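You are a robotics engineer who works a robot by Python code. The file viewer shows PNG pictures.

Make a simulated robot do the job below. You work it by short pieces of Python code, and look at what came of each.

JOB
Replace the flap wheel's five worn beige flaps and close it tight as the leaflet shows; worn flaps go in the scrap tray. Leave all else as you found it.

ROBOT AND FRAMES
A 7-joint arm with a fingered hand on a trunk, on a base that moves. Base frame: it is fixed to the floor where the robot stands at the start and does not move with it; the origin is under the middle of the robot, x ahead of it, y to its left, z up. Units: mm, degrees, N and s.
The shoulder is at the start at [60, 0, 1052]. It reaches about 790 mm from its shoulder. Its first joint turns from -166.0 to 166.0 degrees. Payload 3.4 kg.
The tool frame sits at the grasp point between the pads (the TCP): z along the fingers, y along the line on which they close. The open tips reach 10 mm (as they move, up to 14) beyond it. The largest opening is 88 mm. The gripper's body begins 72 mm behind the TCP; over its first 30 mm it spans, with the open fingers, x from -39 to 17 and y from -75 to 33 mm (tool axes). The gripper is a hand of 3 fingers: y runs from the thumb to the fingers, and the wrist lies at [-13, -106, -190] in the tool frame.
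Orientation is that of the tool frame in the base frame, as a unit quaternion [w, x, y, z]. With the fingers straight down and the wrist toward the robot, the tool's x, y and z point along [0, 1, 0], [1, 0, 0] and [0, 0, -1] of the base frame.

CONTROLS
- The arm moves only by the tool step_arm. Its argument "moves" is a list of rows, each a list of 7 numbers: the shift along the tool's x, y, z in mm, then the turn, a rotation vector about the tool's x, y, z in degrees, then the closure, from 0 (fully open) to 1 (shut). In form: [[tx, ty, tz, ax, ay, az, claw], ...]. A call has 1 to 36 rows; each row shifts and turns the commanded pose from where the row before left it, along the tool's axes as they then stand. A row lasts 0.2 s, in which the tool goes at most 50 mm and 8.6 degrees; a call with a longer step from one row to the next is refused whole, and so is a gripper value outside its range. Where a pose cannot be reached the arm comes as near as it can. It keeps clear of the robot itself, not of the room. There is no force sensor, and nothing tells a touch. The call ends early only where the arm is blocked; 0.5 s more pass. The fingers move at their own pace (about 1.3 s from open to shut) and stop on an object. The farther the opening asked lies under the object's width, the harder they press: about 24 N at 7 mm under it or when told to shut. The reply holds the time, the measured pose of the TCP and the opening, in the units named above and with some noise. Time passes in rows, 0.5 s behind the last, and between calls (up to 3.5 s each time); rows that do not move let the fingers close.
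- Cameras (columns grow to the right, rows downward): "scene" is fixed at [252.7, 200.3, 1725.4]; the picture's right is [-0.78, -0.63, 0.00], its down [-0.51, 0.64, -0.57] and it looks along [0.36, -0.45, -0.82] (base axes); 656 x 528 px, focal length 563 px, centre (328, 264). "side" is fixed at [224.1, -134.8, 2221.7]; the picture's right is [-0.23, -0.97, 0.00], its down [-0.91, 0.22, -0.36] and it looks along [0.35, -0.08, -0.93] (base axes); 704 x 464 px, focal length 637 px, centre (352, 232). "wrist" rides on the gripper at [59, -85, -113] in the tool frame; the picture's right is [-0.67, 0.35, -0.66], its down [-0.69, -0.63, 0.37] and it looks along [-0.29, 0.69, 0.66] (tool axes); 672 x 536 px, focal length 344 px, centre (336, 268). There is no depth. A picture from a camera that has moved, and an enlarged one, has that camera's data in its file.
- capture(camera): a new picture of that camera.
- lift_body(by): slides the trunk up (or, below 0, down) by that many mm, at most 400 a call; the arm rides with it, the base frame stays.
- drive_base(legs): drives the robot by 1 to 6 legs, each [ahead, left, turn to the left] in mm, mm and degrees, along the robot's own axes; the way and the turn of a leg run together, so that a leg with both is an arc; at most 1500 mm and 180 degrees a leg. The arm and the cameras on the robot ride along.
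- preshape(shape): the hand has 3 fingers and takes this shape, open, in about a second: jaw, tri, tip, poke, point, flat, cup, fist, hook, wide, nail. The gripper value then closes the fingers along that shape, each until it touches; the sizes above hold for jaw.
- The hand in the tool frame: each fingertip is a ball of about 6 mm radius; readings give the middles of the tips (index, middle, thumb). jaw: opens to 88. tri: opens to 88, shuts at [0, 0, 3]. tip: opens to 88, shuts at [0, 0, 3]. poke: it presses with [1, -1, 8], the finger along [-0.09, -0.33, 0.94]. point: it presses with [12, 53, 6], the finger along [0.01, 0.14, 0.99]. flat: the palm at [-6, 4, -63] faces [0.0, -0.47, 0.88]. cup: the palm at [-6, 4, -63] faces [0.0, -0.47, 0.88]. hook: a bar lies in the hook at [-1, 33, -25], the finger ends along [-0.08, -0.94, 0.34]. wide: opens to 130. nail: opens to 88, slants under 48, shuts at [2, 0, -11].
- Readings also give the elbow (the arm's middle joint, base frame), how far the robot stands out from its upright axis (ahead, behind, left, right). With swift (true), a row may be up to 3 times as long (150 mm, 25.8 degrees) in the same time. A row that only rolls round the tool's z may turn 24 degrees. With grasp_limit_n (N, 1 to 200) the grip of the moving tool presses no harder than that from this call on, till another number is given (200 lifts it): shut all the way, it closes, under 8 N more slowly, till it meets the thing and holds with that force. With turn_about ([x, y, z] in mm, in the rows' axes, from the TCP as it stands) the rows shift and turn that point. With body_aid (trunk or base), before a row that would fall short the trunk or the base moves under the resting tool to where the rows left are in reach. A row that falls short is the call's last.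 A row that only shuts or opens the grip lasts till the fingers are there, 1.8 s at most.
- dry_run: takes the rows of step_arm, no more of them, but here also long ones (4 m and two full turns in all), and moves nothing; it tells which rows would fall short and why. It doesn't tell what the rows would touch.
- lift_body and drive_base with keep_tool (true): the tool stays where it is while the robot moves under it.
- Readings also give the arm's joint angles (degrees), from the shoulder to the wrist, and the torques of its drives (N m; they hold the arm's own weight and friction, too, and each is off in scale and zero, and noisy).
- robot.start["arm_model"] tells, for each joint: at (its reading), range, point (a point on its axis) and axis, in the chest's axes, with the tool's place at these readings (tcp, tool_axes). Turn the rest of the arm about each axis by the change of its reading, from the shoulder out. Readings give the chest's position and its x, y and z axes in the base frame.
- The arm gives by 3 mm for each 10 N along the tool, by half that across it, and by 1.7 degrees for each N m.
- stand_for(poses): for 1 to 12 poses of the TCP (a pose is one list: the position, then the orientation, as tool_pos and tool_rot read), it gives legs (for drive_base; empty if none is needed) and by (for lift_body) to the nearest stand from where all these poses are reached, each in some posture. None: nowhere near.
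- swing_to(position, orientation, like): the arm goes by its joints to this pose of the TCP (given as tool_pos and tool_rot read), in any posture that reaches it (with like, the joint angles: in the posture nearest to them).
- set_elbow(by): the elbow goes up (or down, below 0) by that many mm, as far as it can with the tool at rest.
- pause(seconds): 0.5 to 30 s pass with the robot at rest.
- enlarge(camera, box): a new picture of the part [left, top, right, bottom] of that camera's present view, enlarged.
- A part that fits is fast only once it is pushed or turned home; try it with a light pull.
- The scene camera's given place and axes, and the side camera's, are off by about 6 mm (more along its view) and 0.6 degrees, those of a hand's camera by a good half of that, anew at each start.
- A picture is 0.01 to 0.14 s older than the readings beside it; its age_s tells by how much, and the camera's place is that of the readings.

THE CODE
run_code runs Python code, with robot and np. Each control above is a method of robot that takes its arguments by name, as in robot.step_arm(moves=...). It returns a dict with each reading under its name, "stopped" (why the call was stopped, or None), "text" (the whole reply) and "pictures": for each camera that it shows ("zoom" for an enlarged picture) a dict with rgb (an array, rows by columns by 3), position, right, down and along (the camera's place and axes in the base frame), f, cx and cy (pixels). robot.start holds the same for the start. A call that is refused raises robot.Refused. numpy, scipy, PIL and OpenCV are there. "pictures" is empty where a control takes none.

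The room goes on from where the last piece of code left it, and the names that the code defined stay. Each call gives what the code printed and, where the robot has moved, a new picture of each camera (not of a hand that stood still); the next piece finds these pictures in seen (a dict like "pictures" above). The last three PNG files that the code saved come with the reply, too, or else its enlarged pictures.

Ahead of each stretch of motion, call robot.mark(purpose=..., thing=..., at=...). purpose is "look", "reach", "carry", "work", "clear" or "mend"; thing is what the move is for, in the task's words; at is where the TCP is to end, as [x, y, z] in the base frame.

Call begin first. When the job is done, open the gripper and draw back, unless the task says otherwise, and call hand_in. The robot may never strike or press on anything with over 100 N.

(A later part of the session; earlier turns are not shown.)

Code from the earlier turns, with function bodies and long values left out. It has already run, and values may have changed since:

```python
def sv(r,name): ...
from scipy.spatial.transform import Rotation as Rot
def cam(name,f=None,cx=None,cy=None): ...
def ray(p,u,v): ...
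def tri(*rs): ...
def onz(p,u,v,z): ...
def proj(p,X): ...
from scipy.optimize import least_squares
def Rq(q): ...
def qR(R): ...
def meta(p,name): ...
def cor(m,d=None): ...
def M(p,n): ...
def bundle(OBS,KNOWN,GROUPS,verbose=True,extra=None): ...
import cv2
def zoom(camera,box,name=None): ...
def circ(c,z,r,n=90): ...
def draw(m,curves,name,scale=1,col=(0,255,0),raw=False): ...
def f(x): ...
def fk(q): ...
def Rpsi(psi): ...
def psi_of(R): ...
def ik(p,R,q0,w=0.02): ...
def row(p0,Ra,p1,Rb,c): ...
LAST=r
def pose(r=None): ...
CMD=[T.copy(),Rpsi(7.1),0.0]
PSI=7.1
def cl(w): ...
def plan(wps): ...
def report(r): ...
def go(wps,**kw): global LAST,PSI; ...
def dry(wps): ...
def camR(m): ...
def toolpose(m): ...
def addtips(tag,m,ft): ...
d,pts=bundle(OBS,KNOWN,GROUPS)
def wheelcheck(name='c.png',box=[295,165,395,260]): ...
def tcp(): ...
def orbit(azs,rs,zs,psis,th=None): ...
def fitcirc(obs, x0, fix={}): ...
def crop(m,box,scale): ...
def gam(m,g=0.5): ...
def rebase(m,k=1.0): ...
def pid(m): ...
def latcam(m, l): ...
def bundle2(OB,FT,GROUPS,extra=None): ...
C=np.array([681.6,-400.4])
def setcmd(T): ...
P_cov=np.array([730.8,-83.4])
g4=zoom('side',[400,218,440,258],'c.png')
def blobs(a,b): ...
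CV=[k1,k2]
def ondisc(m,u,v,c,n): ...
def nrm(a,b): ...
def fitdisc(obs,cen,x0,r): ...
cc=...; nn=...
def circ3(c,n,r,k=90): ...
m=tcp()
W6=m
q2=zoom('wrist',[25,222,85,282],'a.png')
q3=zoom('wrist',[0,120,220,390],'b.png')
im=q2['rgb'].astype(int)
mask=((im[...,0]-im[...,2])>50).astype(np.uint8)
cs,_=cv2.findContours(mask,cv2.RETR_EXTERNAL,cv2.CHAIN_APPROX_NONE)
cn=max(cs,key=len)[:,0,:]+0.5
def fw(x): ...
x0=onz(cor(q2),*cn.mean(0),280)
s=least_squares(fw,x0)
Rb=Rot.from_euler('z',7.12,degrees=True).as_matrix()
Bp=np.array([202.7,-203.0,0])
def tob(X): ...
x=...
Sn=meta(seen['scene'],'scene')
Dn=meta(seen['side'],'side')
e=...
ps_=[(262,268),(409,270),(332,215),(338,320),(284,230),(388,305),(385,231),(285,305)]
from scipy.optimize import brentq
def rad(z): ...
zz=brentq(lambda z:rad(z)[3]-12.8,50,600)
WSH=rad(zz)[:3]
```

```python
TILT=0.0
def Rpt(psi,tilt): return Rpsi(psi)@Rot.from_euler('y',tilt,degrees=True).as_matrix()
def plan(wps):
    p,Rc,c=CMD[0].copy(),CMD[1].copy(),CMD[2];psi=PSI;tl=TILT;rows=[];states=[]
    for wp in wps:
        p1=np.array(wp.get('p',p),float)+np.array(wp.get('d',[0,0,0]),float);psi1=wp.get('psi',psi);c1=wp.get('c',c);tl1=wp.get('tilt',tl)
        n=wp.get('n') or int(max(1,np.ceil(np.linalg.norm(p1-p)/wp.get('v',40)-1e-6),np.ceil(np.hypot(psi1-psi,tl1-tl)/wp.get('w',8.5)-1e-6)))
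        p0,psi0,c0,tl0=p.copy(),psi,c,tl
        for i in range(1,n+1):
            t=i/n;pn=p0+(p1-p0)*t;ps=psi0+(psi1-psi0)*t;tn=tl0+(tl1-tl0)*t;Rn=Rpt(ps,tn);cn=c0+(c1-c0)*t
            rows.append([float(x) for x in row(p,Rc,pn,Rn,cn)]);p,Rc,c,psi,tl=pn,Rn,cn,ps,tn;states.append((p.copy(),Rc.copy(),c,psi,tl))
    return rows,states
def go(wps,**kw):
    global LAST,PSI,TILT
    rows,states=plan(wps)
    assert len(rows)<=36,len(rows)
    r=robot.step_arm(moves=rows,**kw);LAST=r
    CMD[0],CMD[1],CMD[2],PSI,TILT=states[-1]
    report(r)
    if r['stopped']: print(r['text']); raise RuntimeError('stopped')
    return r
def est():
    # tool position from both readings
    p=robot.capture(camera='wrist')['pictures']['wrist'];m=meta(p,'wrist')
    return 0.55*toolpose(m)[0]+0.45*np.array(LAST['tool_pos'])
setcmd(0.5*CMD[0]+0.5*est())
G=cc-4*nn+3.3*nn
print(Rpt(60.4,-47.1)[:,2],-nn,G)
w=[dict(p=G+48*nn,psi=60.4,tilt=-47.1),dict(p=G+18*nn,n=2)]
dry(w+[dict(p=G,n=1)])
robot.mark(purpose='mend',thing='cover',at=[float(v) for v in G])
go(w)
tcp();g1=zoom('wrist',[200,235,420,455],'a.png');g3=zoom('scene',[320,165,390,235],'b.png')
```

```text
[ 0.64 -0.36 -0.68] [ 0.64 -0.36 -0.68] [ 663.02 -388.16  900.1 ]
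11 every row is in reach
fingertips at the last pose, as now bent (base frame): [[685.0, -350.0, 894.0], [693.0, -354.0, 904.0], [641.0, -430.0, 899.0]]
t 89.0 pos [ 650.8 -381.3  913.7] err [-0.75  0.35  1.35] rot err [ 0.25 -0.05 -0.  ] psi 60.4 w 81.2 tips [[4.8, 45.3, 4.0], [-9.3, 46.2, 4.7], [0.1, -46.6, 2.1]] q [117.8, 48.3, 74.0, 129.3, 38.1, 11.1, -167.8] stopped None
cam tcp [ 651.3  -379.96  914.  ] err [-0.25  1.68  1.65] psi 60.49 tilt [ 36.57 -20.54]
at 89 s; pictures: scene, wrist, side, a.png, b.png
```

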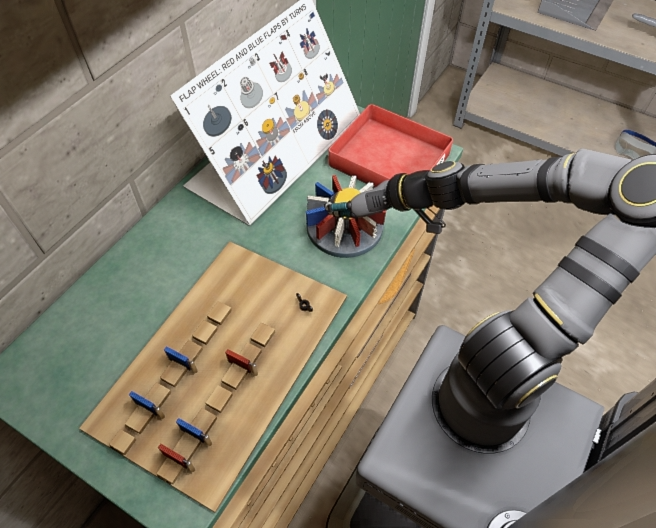

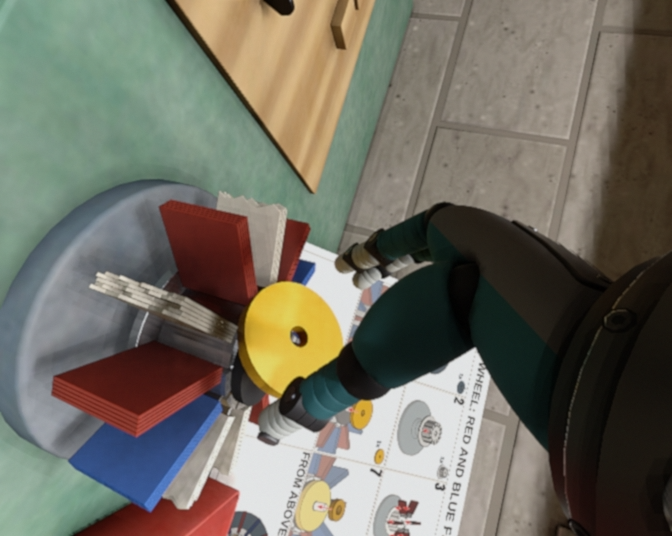

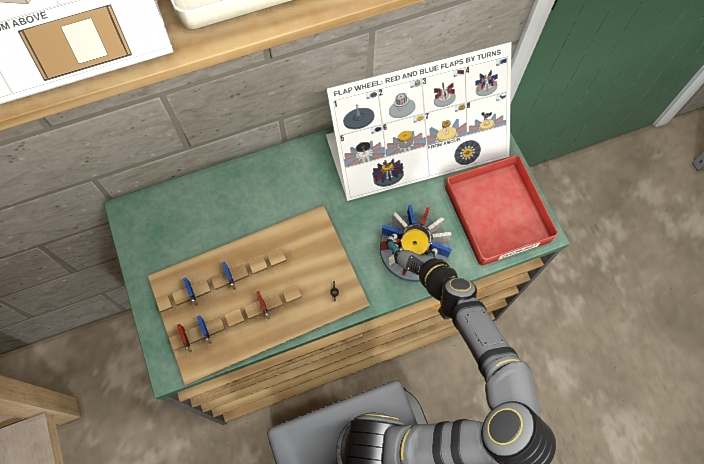

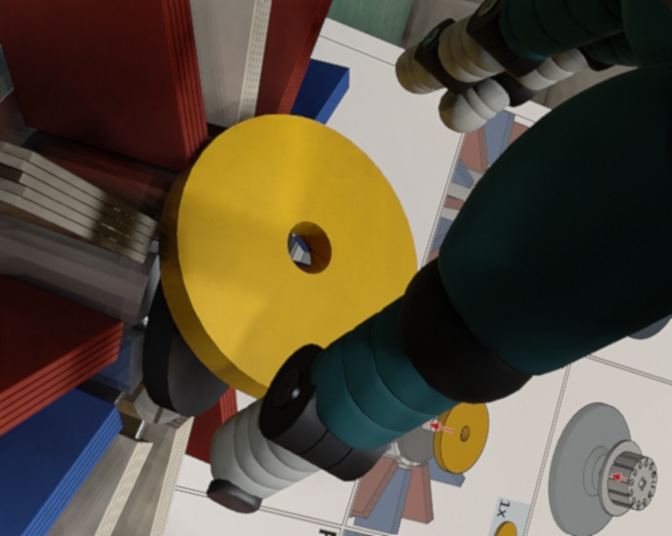

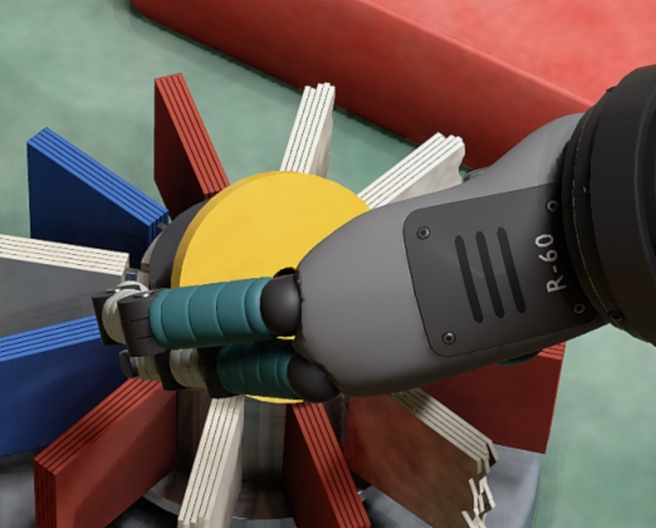

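```python
cc2,nn2,e=fitdisc([(g1,[(177,225),(280,114),(415,258),(215,346),(370,163),(200,152),(250,378)])],[(g1,(309,247))],list(cc)+[nn[0]/nn[2],nn[1]/nn[2]],29.4)
print(cc2,nn2,e,cc,nn)
cc3,nn3,e=fitdisc([(g1,[(177,225),(280,114),(415,258),(215,346),(370,163),(200,152),(250,378)]),(CV[0],[(278,228),(431,228),(356,148),(353,309),(300,171),(408,285)]),(g4,[(139,290),(448,290),(290,149),(297,427)])],[(g1,(309,247)),(CV[0],(354,228)),(g4,(292,289))],list(cc)+[nn[0]/nn[2],nn[1]/nn[2]],29.4)
print(cc3,nn3,e)
T,R=toolpose(g1)
for c_,n_ in((cc,nn),(cc2,nn2),(cc3,nn3)): print(R.T@(c_-T),R.T@n_)
draw(g1,[circ3(cc3,nn3,29.4),circ3(cc3-8*nn3,nn3,29.4)],'a.png')
```

```text
[ 658.83 -387.35  901.29] [-0.62  0.42  0.66] 0.2301359198968207 [ 662.58 -387.9   900.58] [-0.64  0.36  0.68]
[ 662.7  -387.66  900.32] [-0.64  0.39  0.67] 0.9742252075540705
[ 0.47 -1.4  19.19] [ 0.  0. -1.]
[ 2.35 -2.76 16.12] [ 0.02  0.06 -1.  ]
[ 0.67 -1.12 19.36] [ 0.02  0.02 -1.  ]
at 89 s; pictures: a.png
```

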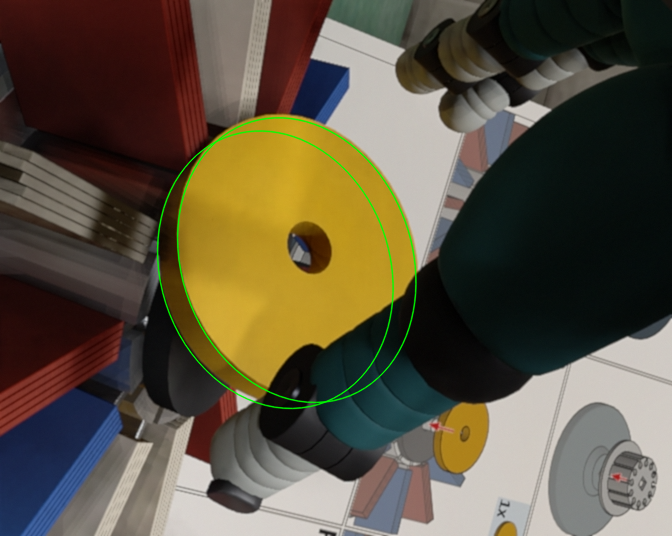

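```python
def tmove(v): return CMD[1]@np.array(v,float)
go([dict(d=tmove([1.2,-0.6,14]),n=1,c=cl(73)),dict(d=tmove([0.3,-0.2,6]),n=1,c=cl(68)),dict(n=1),dict(n=1,c=1.0)],grasp_limit_n=5)
tcp();g1=zoom('wrist',[225,235,405,435],'a.png');g3=zoom('scene',[320,165,390,235],'b.png');g4=zoom('side',[390,215,445,270],'c.png')
```

```text
t 91.4 pos [ 664.2 -389.3  898.3] err [ 1.19 -0.23  0.66] rot err [ 0.25 -0.05 -0.  ] psi 60.4 w 52.9 tips [[5.1, 31.7, 3.0], [-9.4, 33.1, 2.9], [-0.2, -34.3, 2.1]] q [113.5, 52.5, 70.7, 125.7, 31.7, 9.6, -164.0] stopped None
cam tcp [ 664.17 -389.1   898.47] err [ 1.17 -0.03  0.83] psi 60.51 tilt [ 36.55 -20.39]
at 91 s; pictures: scene, wrist, side, a.png, b.png, c.png
```

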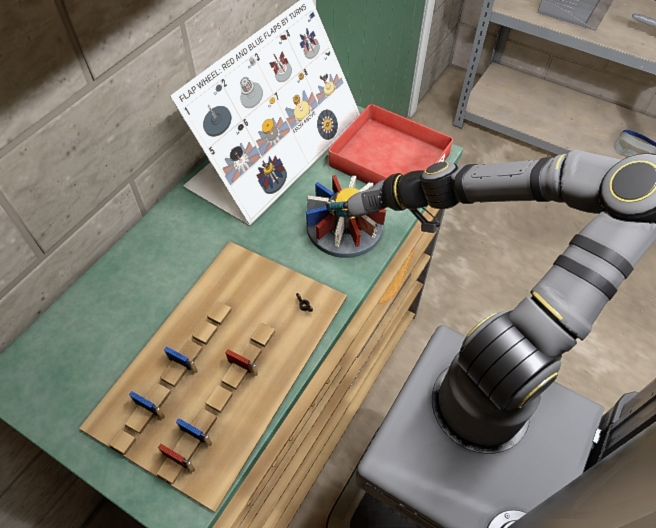

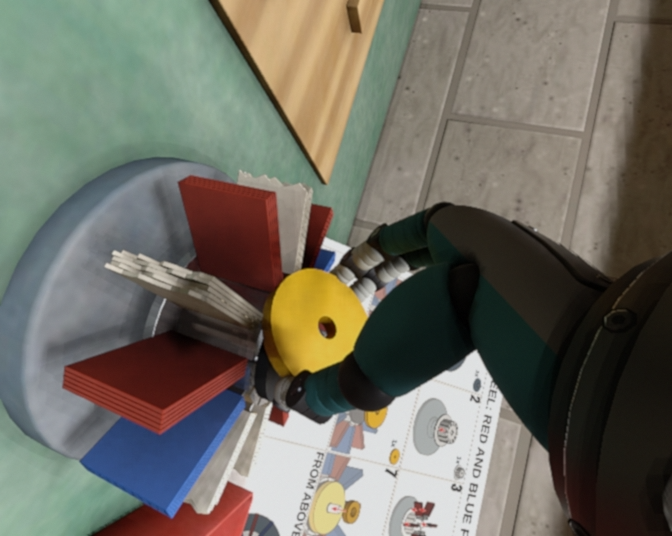

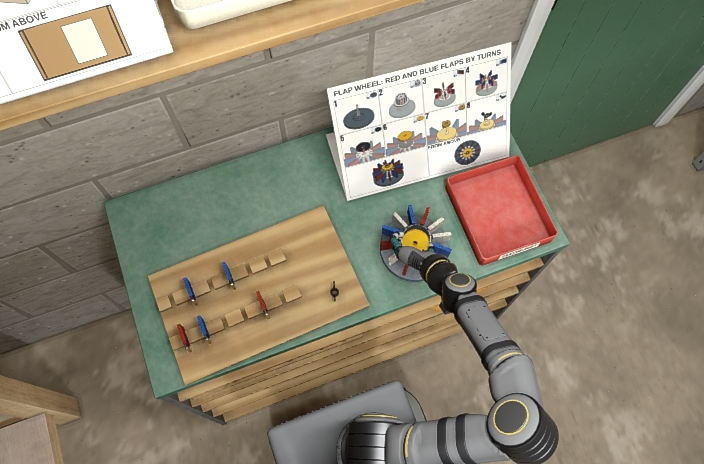

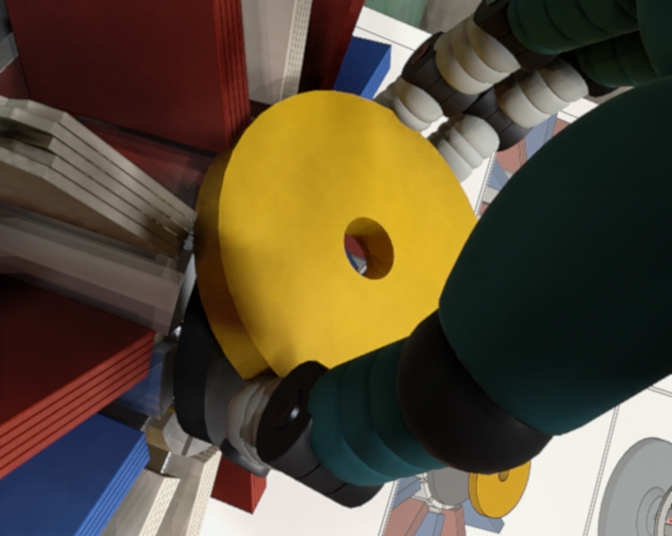

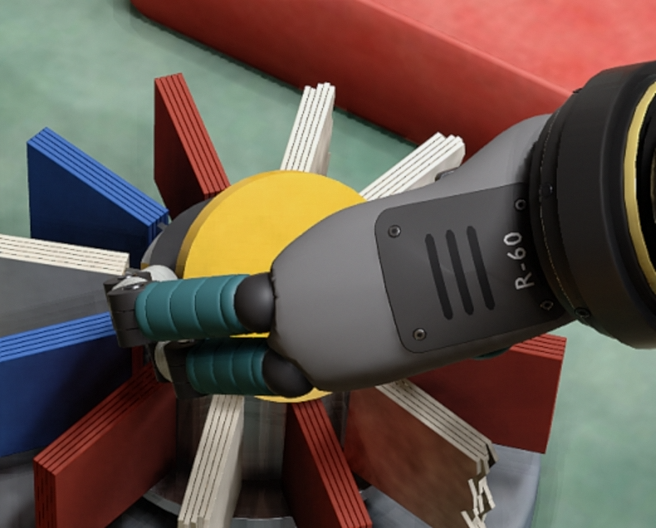

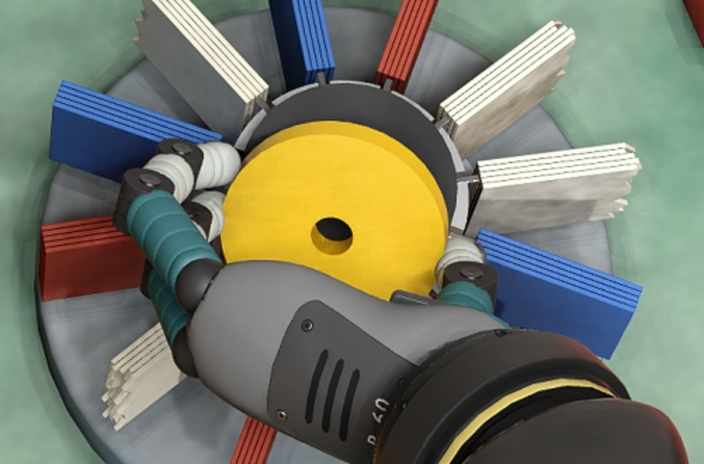

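```python
def inhand(m,edge,cen,r=29.4,c0=(0,0,-1)):
    T,R=toolpose(m);n0=-R[:,2]
    c_,n_,e=fitdisc([(m,edge)],[(m,cen)],list(T+R@np.array(c0))+[n0[0]/n0[2],n0[1]/n0[2]],r)
    print('in hand',R.T@(c_-T),R.T@n_,round(e,2))
inhand(g1,[(218,215),(328,90),(474,213),(250,342),(250,126),(430,140)],(369,248))
w=[dict(d=[-4,2,12],n=2),dict(d=[0,8,26],psi=52,tilt=-27,n=4)]
dry(w+[dict(p=[724,-130,900],psi=14,tilt=0),dict(p=[730,-84,828],psi=10)])
go(w)
tcp();g2=zoom('wrist',[225,235,405,435],'b.png')
```

```text
in hand [ 0.23 -1.18 -2.31] [ 0.01 -0.   -1.  ] 0.13
16 every row is in reach
fingertips at the last pose, as now bent (base frame): [[761.0, -75.0, 825.0], [764.0, -89.0, 825.0], [697.0, -92.0, 826.0]]
t 93.2 pos [ 660.9 -378.4  934.8] err [ 1.89  0.67 -0.84] rot err [ 0.15 -0.21  0.11] psi 52.0 w 51.6 tips [[5.5, 31.3, 2.7], [-8.9, 31.4, 4.1], [0.5, -31.5, 2.6]] q [100.6, 28.0, 61.8, 117.6, 30.7, 27.6, -126.2] stopped None
cam tcp [ 662.05 -377.8   934.62] err [ 3.05  1.27 -1.02] psi 52.13 tilt [ 20.73 -15.79]
at 93 s; pictures: scene, wrist, side, b.png
```

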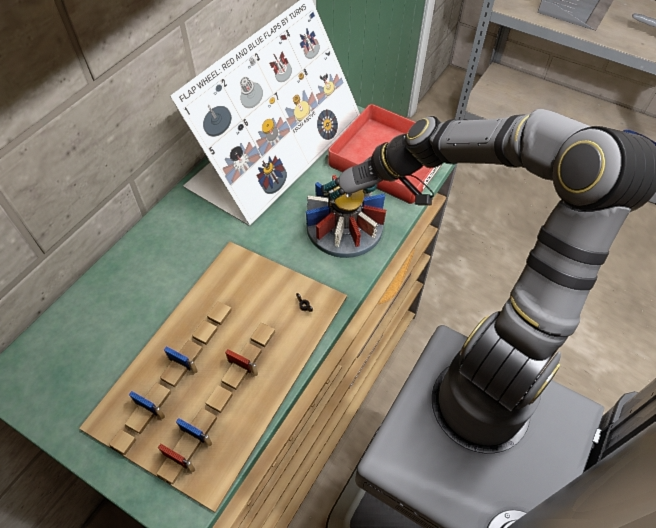

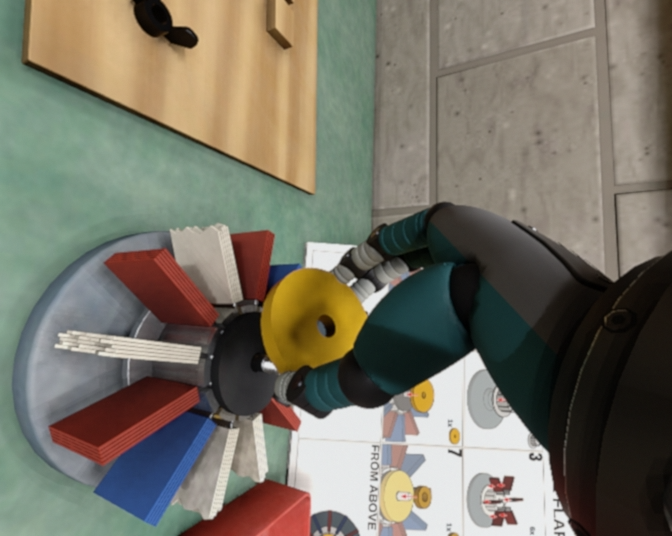

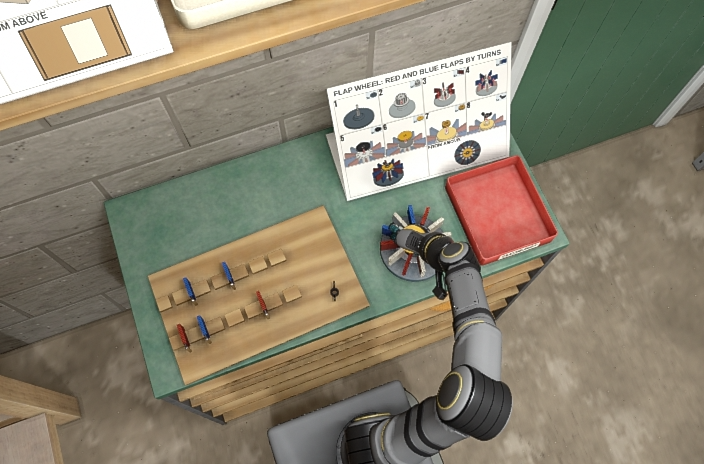

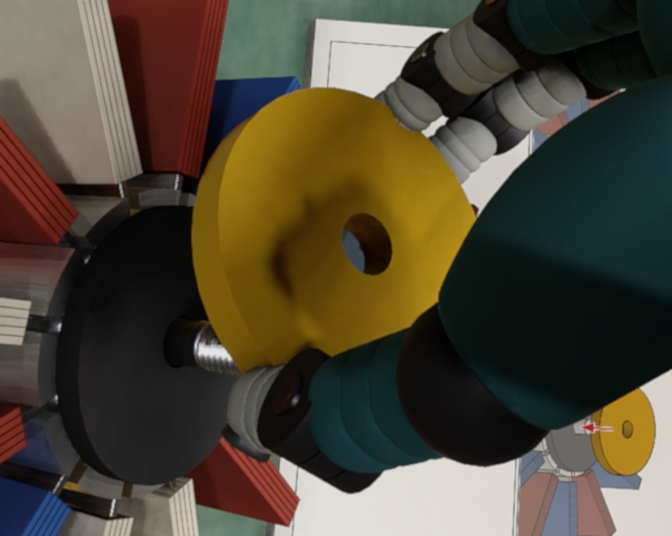

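```python
inhand(g2,[(217,215),(328,88),(474,213),(250,340),(250,123),(430,138)],(367,244))
setcmd(0.3*CMD[0]+0.7*est())
tg=P_cov-(Rpsi(10)@np.array([0.3,-0.6,0]))[:2]
robot.mark(purpose='carry',thing='cover',at=[float(tg[0]),float(tg[1]),826])
go([dict(p=[668,-350,938],psi=47,tilt=-21,n=1),dict(p=[724,-130,885],psi=16,tilt=0,n=7),dict(p=[tg[0],tg[1]-5,856],psi=11,n=2),dict(p=[tg[0],tg[1],838],psi=10,n=1),dict(p=[tg[0],tg[1],826.5],n=2)])
tcp();g1=zoom('wrist',[225,235,405,435],'a.png');g3=zoom('scene',[185,275,255,345],'b.png')
```

```text
in hand [ 0.04  0.47 -0.63] [ 0.02 -0.02 -1.  ] 0.14
t 96.4 pos [731.2 -85.5 827. ] err [-0.24 -1.91  0.5 ] rot err [-0.32 -0.03 -0.02] psi 10.0 w 50.3 tips [[5.5, 31.3, 2.7], [-7.4, 32.4, 2.9], [0.0, -32.3, 2.4]] q [-6.3, 32.7, -1.3, 112.6, 24.9, -2.5, -22.7] stopped None
cam tcp [729.59 -85.37 828.21] err [-1.86 -1.78  1.71] psi 9.94 tilt [ 0.04 -0.32]
at 96 s; pictures: scene, wrist, side, a.png, b.png
```

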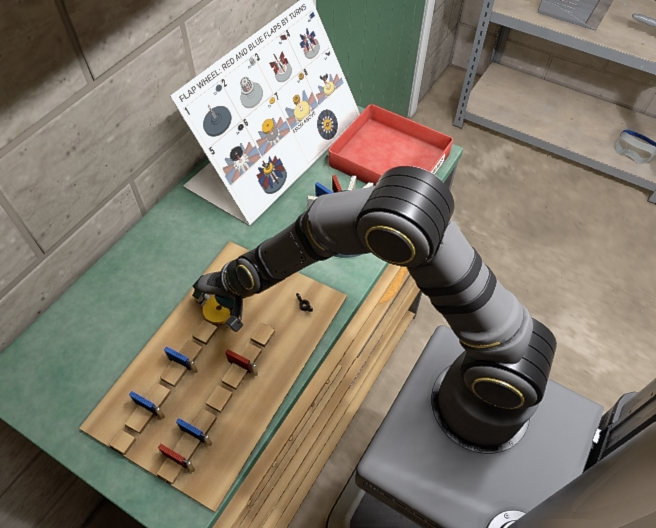

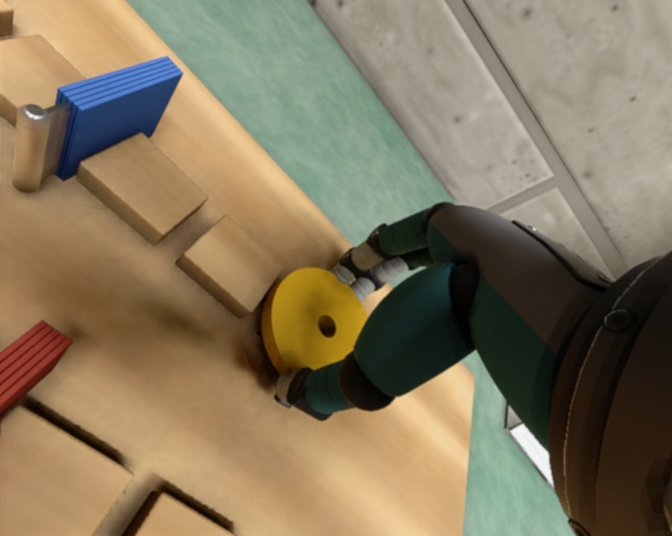

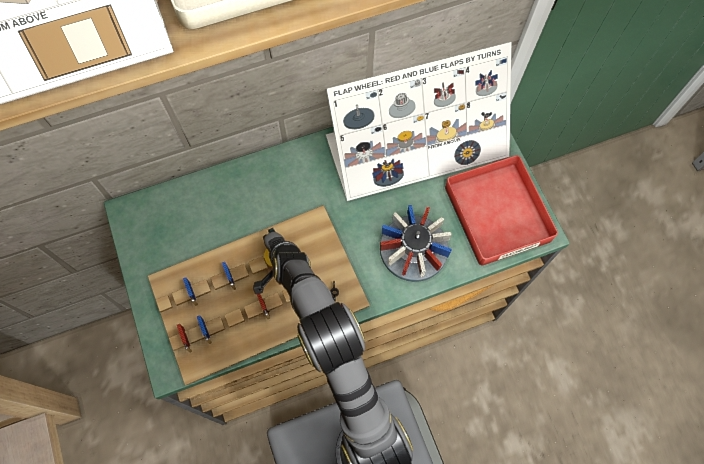

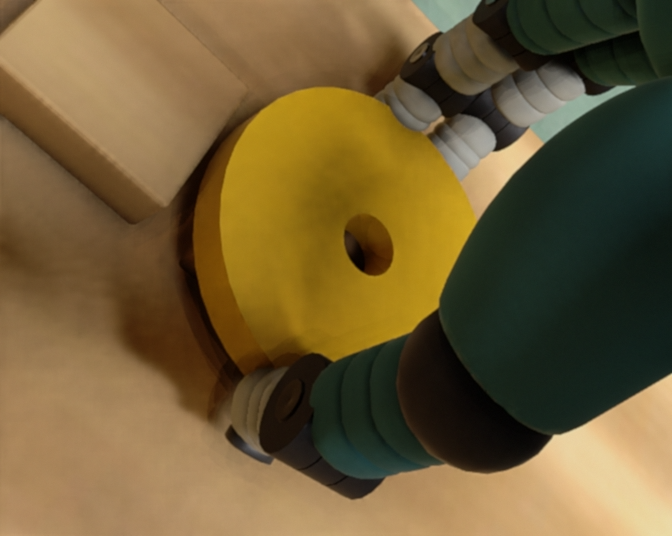

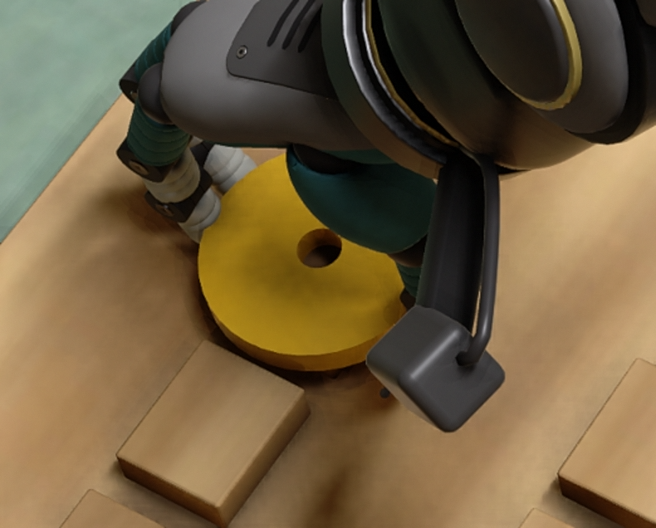

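```python
print(tri(ray(cor(g1),368,245),ray(cor(g3),319,248)))
robot.mark(purpose='clear',thing='cover',at=[731,-84,860])
go([dict(d=[0,0,-0.8],n=1),dict(c=cl(72),n=1),dict(d=[0,0,16],n=1,c=cl(74))])
g1=zoom('wrist',[205,235,405,455],'a.png')
robot.mark(purpose='reach',thing='rubber disc',at=[681.6,-400.4,884])
setcmd(0.3*CMD[0]+0.7*est())
go([dict(p=[727,-110,878],n=1),dict(p=[700,-270,932],psi=18,n=4),dict(p=[684,-385,932],psi=25,n=3),dict(p=[C[0],C[1],918],n=1),dict(p=[C[0],C[1],895],n=2)])
tcp();g2=zoom('wrist',[205,235,405,455],'b.png');g3=zoom('scene',[313,165,383,235],'c.png')
```

```text
(array([733.88, -87.16, 824.68]), [0.01, 0.01])
t 99.1 pos [729.5 -85.6 843.3] err [-1.94 -2.01  1.6 ] rot err [-0.32 -0.03 -0.02] psi 10.0 w 73.6 tips [[5.5, 43.0, 2.0], [-9.6, 43.8, 3.0], [0.3, -43.5, 1.6]] q [-8.6, 30.2, -3.9, 113.0, 25.3, -0.1, -22.4] stopped None
t 101.8 pos [ 682.5 -400.8  895.1] err [ 0.9 -0.4  0.1] rot err [ 0.04 -0.16  0.16] psi 25.0 w 73.6 tips [[5.5, 43.0, 2.0], [-9.6, 43.8, 3.0], [0.3, -43.5, 1.6]] q [66.3, 32.9, 25.5, 100.0, 33.6, 37.3, -89.4] stopped None
cam tcp [ 683.04 -399.39  892.66] err [ 1.44  1.01 -2.34] psi 25.21 tilt [ 0.31 -0.06]
at 102 s; pictures: scene, wrist, side, a.png, b.png, c.png
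```

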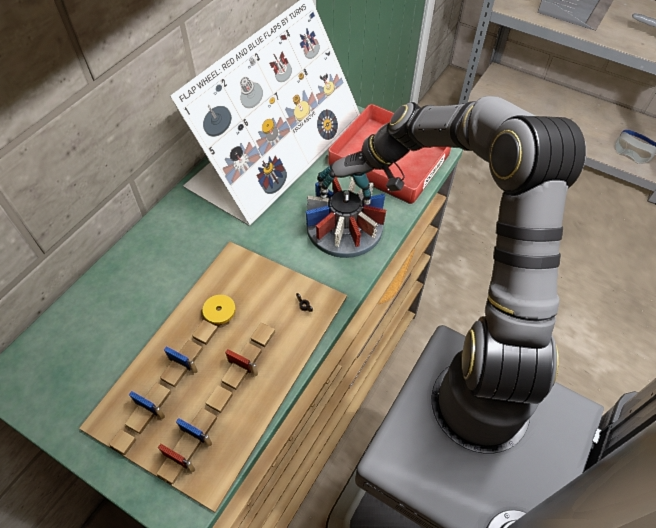

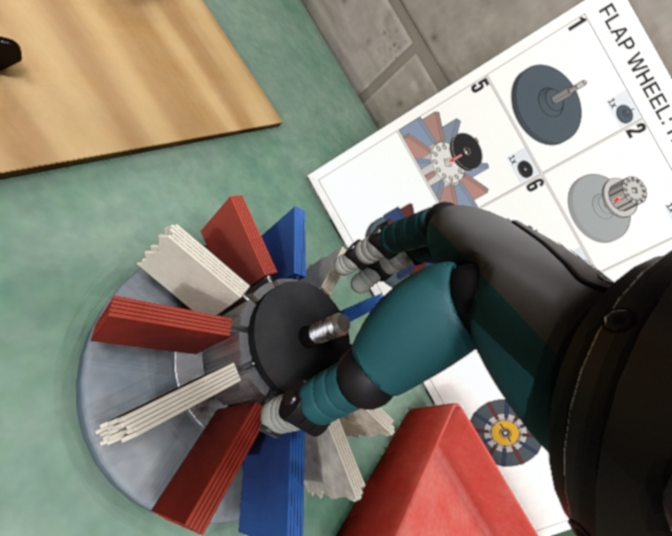

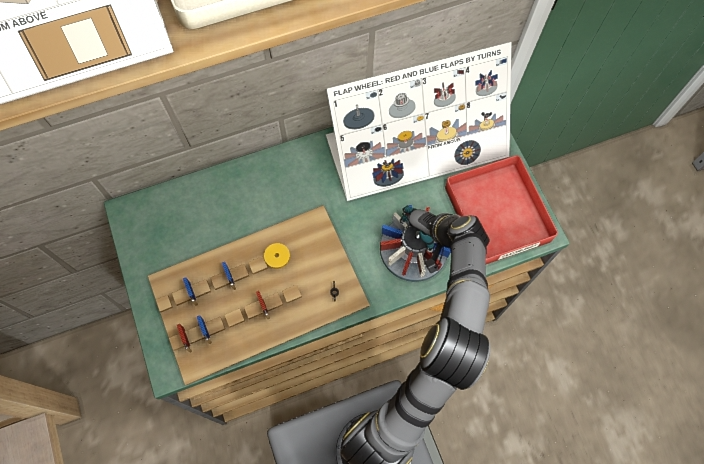

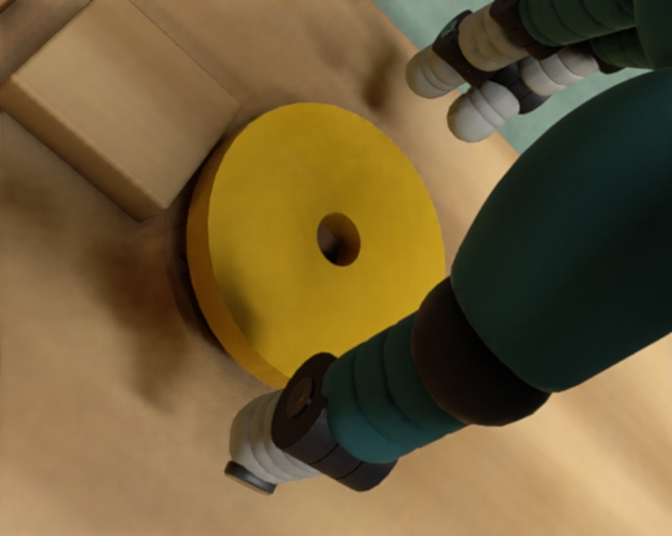

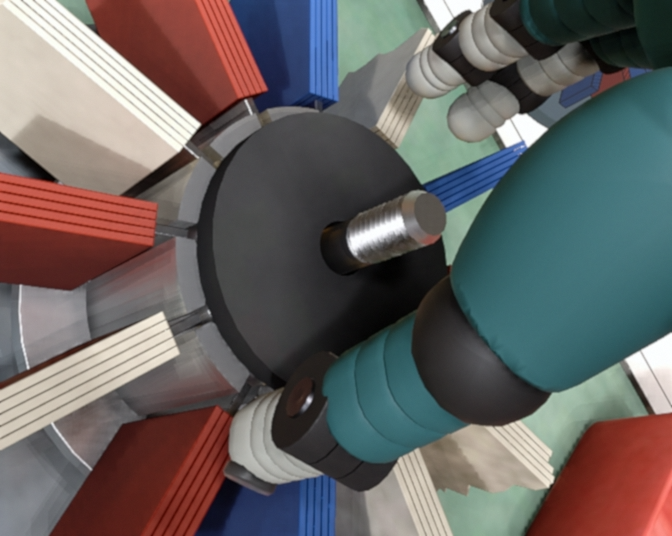

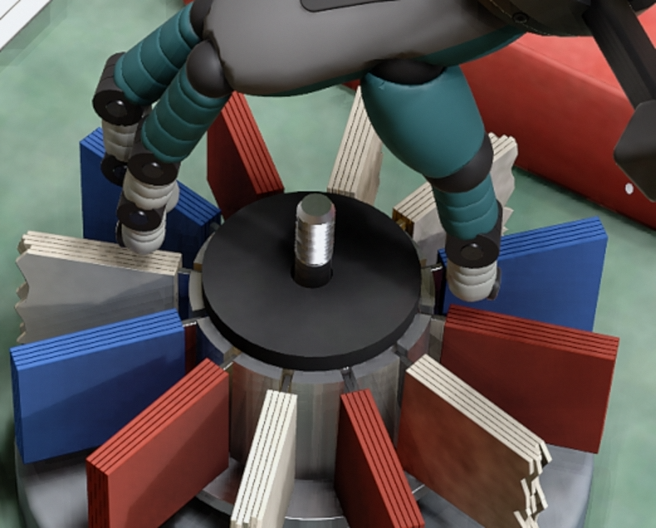

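```python
def locate(pairs,sig=0.35,prior=1.0):
    # pairs: (meta, X, (u,v)); returns shift to add to the camera-derived tool position
    m0=pairs[0][0];T,R=toolpose(m0);pr=0.45*(np.array(LAST['tool_pos'])-T)
    def f(x):
        r=[]
        for m,X,p in pairs:
            o,d_=ray(cor(latcam(m,x)),*p);r+=list(np.cross(X-o,d_)/sig)
        return np.r_[r,(x[:3]-pr)/(0.7*prior),x[3:]/0.12]
    s=least_squares(f,np.zeros(6));print('located',T+s.x[:3],'shift',s.x,'res',np.abs(s.fun[:-6]).max()*sig);return s.x
print(fitcirc([(g3,[(202,272),(421,272),(312,191),(311,357),(235,331),(390,330)])],[681.6,-400.4,881.7,28.5],{2:881.7}))
print(fitcirc([(g3,[(311,371)])],[681.6,-400.4,876,28.5],{0:681.6,1:-400.4,3:28.5}))
gw=zoom('wrist',[80,180,400,536],'a.png')
print(proj(cor(gw),[pts[n] for n in['spindle','bluetip','redtip','blue2','red2','red3','red4','blue3']]),proj(cor(g2),pts['spindle']),proj(cor(g3),pts['spindle']))
```

```text
(array([ 682.06, -400.44,  881.7 ,   28.65]), np.float64(0.44))
(array([ 681.6, -400.4,  875.9,   28.5]), np.float64(0.0))
[[497.17 212.59]
 [556.97 174.87]
 [583.96 269.52]
 [423.28 551.18]
 [272.64 522.79]
 [145.85 183.52]
 [336.02  19.35]
 [430.53  39.45]] [438.48 209.98] [315.49 204.84]
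at 102 s; pictures: a.png
```

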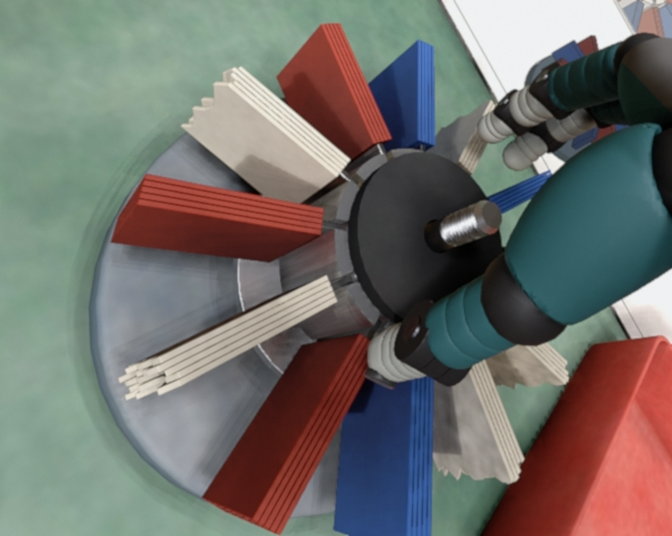

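```python
x=locate([(g2,pts['spindle'],(430,214)),(gw,pts['red3'],(142,188)),(gw,pts['red4'],(331,24)),(gw,pts['blue3'],(426,43)),(gw,pts['red2'],(270,530))])
setcmd(toolpose(g2)[0]+x[:3])
go([dict(p=[682,-400.2,887],n=1,c=cl(69)),dict(p=[682,-400.2,883.4],n=1,c=cl(66)),dict(n=1),dict(n=1,c=1.0)],grasp_limit_n=5)
tcp();g1=zoom('wrist',[225,235,405,435],'a.png');g3=zoom('scene',[318,172,378,232],'b.png')
```

```text
located [ 683.76 -399.02  894.32] shift [ 0.73  0.37  1.66  0.11 -0.08 -0.13] res 0.6912783594654144
t 103.9 pos [ 679.6 -400.9  885.1] err [-2.4 -0.7  1.7] rot err [ 0.04 -0.16  0.16] psi 25.0 w 52.8 tips [[4.6, 33.3, 3.6], [-8.6, 32.2, 3.6], [0.4, -31.5, 2.8]] q [66.8, 34.1, 25.7, 100.4, 33.9, 36.2, -90.9] stopped None
cam tcp [ 682.84 -400.81  884.46] err [ 0.84 -0.61  1.06] psi 25.21 tilt [ 0.36 -0.07]
at 104 s; pictures: scene, wrist, side, a.png, b.png
```

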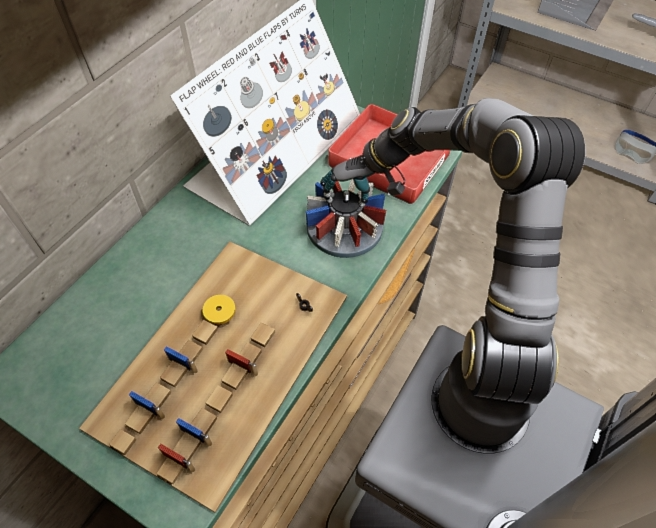

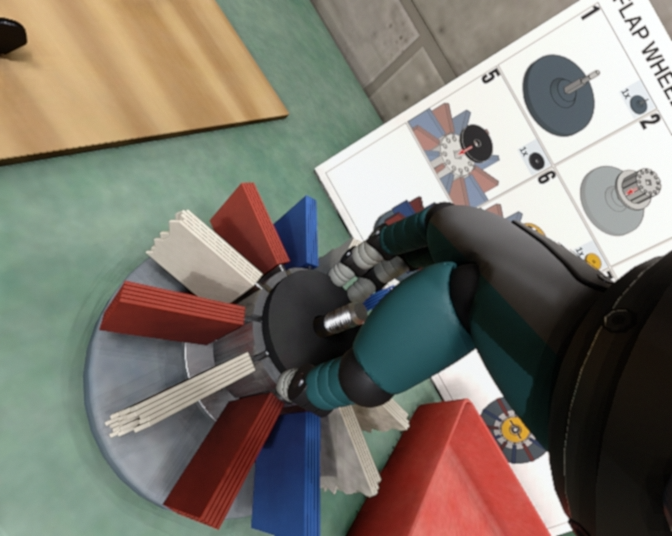

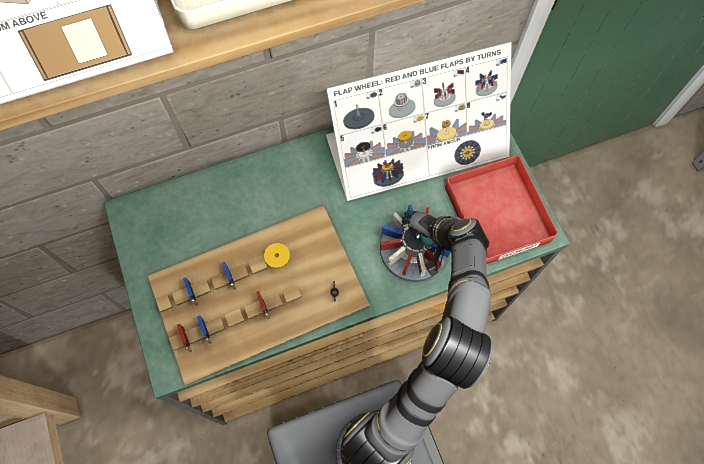

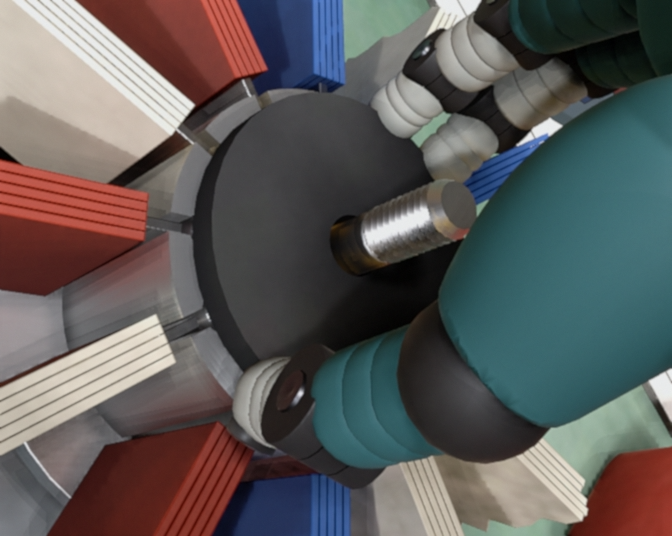

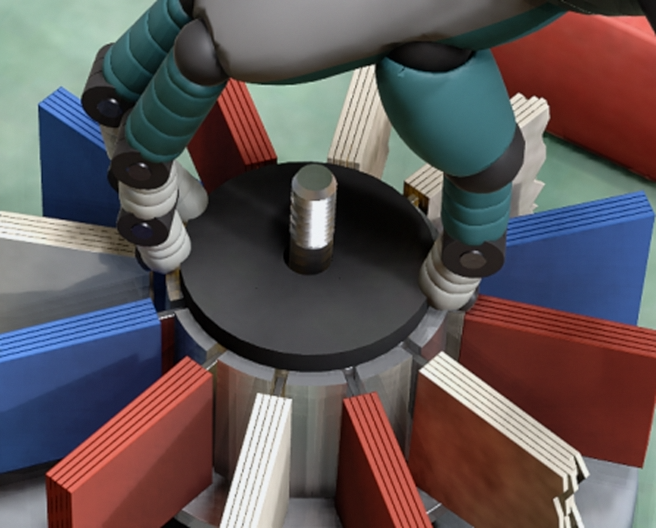

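```python
robot.mark(purpose='carry',thing='rubber disc',at=[637,-100.5,828])
go([dict(d=[0,0,5],n=1),dict(d=[0,0,15],n=2)])
tcp();g2=zoom('wrist',[225,235,405,435],'a.png');g3=zoom('scene',[318,168,378,228],'b.png')
```

```text
t 105.3 pos [ 680.4 -402.8  902.7] err [-1.6 -2.6 -0.7] rot err [ 0.04 -0.16  0.16] psi 25.0 w 52.3 tips [[4.6, 33.3, 3.6], [-9.3, 32.0, 3.8], [0.4, -31.5, 2.8]] q [66.7, 31.5, 25.4, 100.0, 33.5, 38.7, -89.0] stopped None
cam tcp [ 680.3  -402.51  903.59] err [-1.7  -2.31  0.19] psi 25.2 tilt [0.39 0.05]
at 105 s; pictures: scene, wrist, side, a.png, b.png
```

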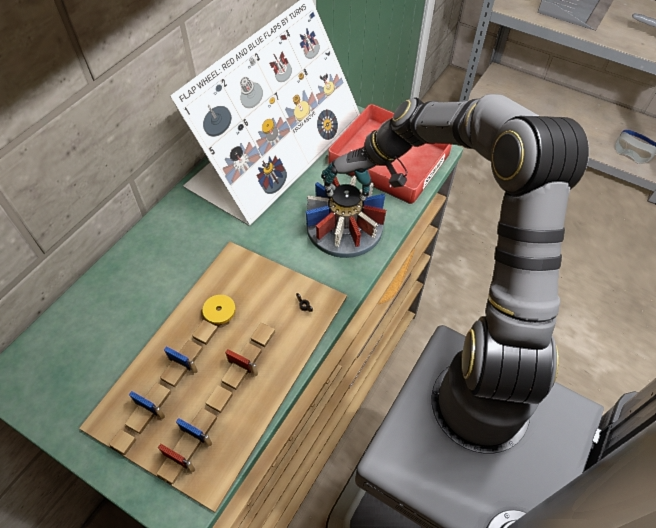

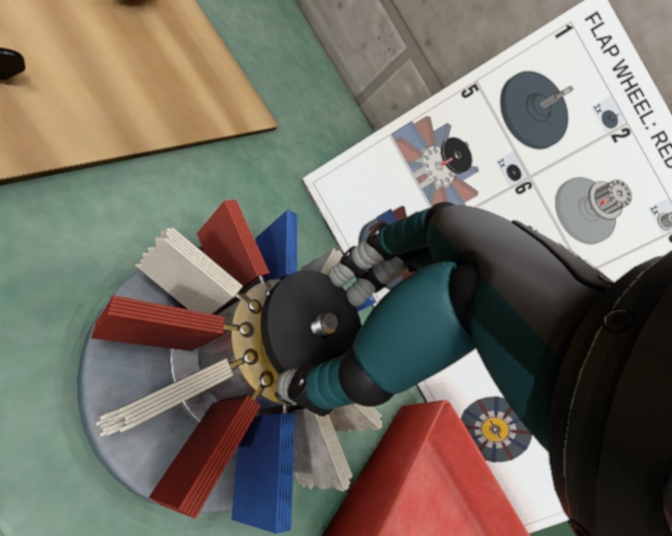

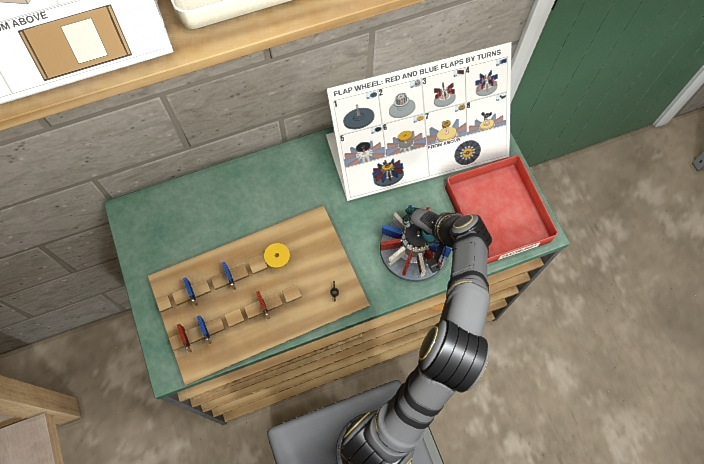

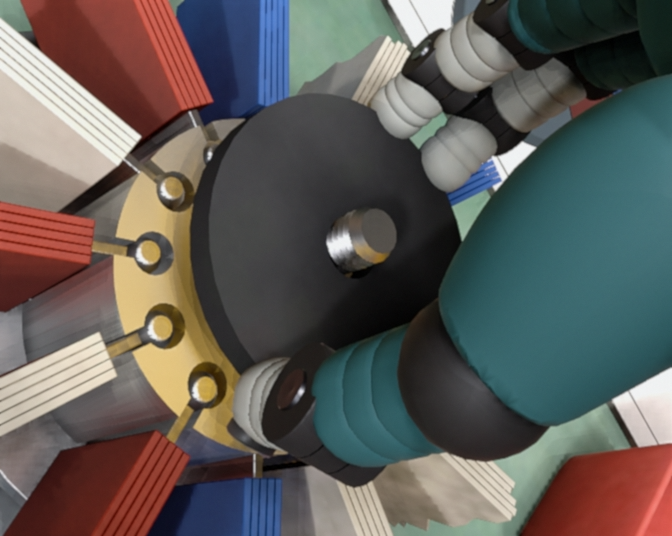

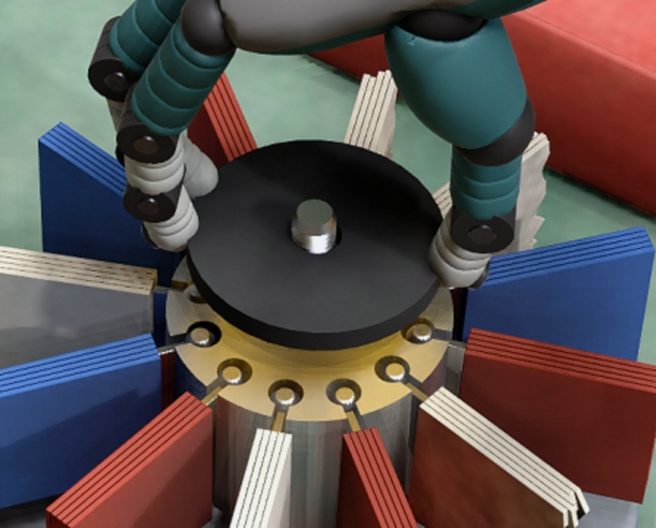

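```python
setcmd(0.2*CMD[0]+0.8*est())
P_rub=np.array([637.1,-101.5])
go([dict(d=[0.5,0.8,16],n=2),dict(p=[681,-398,931],n=1),dict(p=[679,-380,934],n=1,psi=24),dict(p=[660,-270,915],psi=18,n=3),dict(p=[641,-130,872],psi=11,n=4),dict(p=[P_rub[0],P_rub[1]-3,850],psi=10,n=2),dict(p=[P_rub[0],P_rub[1],837],n=1),dict(p=[P_rub[0],P_rub[1],828],n=2)])
tcp();g1=zoom('wrist',[225,235,405,435],'a.png');g3=zoom('scene',[228,295,298,365],'b.png');hubD=zoom('side',[398,220,434,256],'c.png')
```

```text
t 109.0 pos [ 635.1 -100.8  834.9] err [-2.   0.7  6.9] rot err [ 0.01 -0.16  0.14] psi 10.0 w 43.5 tips [[4.3, 28.9, 2.7], [-9.1, 28.7, 3.0], [0.8, -26.1, 2.4]] q [49.8, 32.9, 57.3, 136.1, 55.5, -26.3, -69.8] stopped None
cam tcp [ 636.86 -101.23  833.85] err [-0.24  0.27  5.85] psi 10.12 tilt [ 0.11 -0.09]
at 109 s; pictures: scene, wrist, side, a.png, b.png, c.png
```

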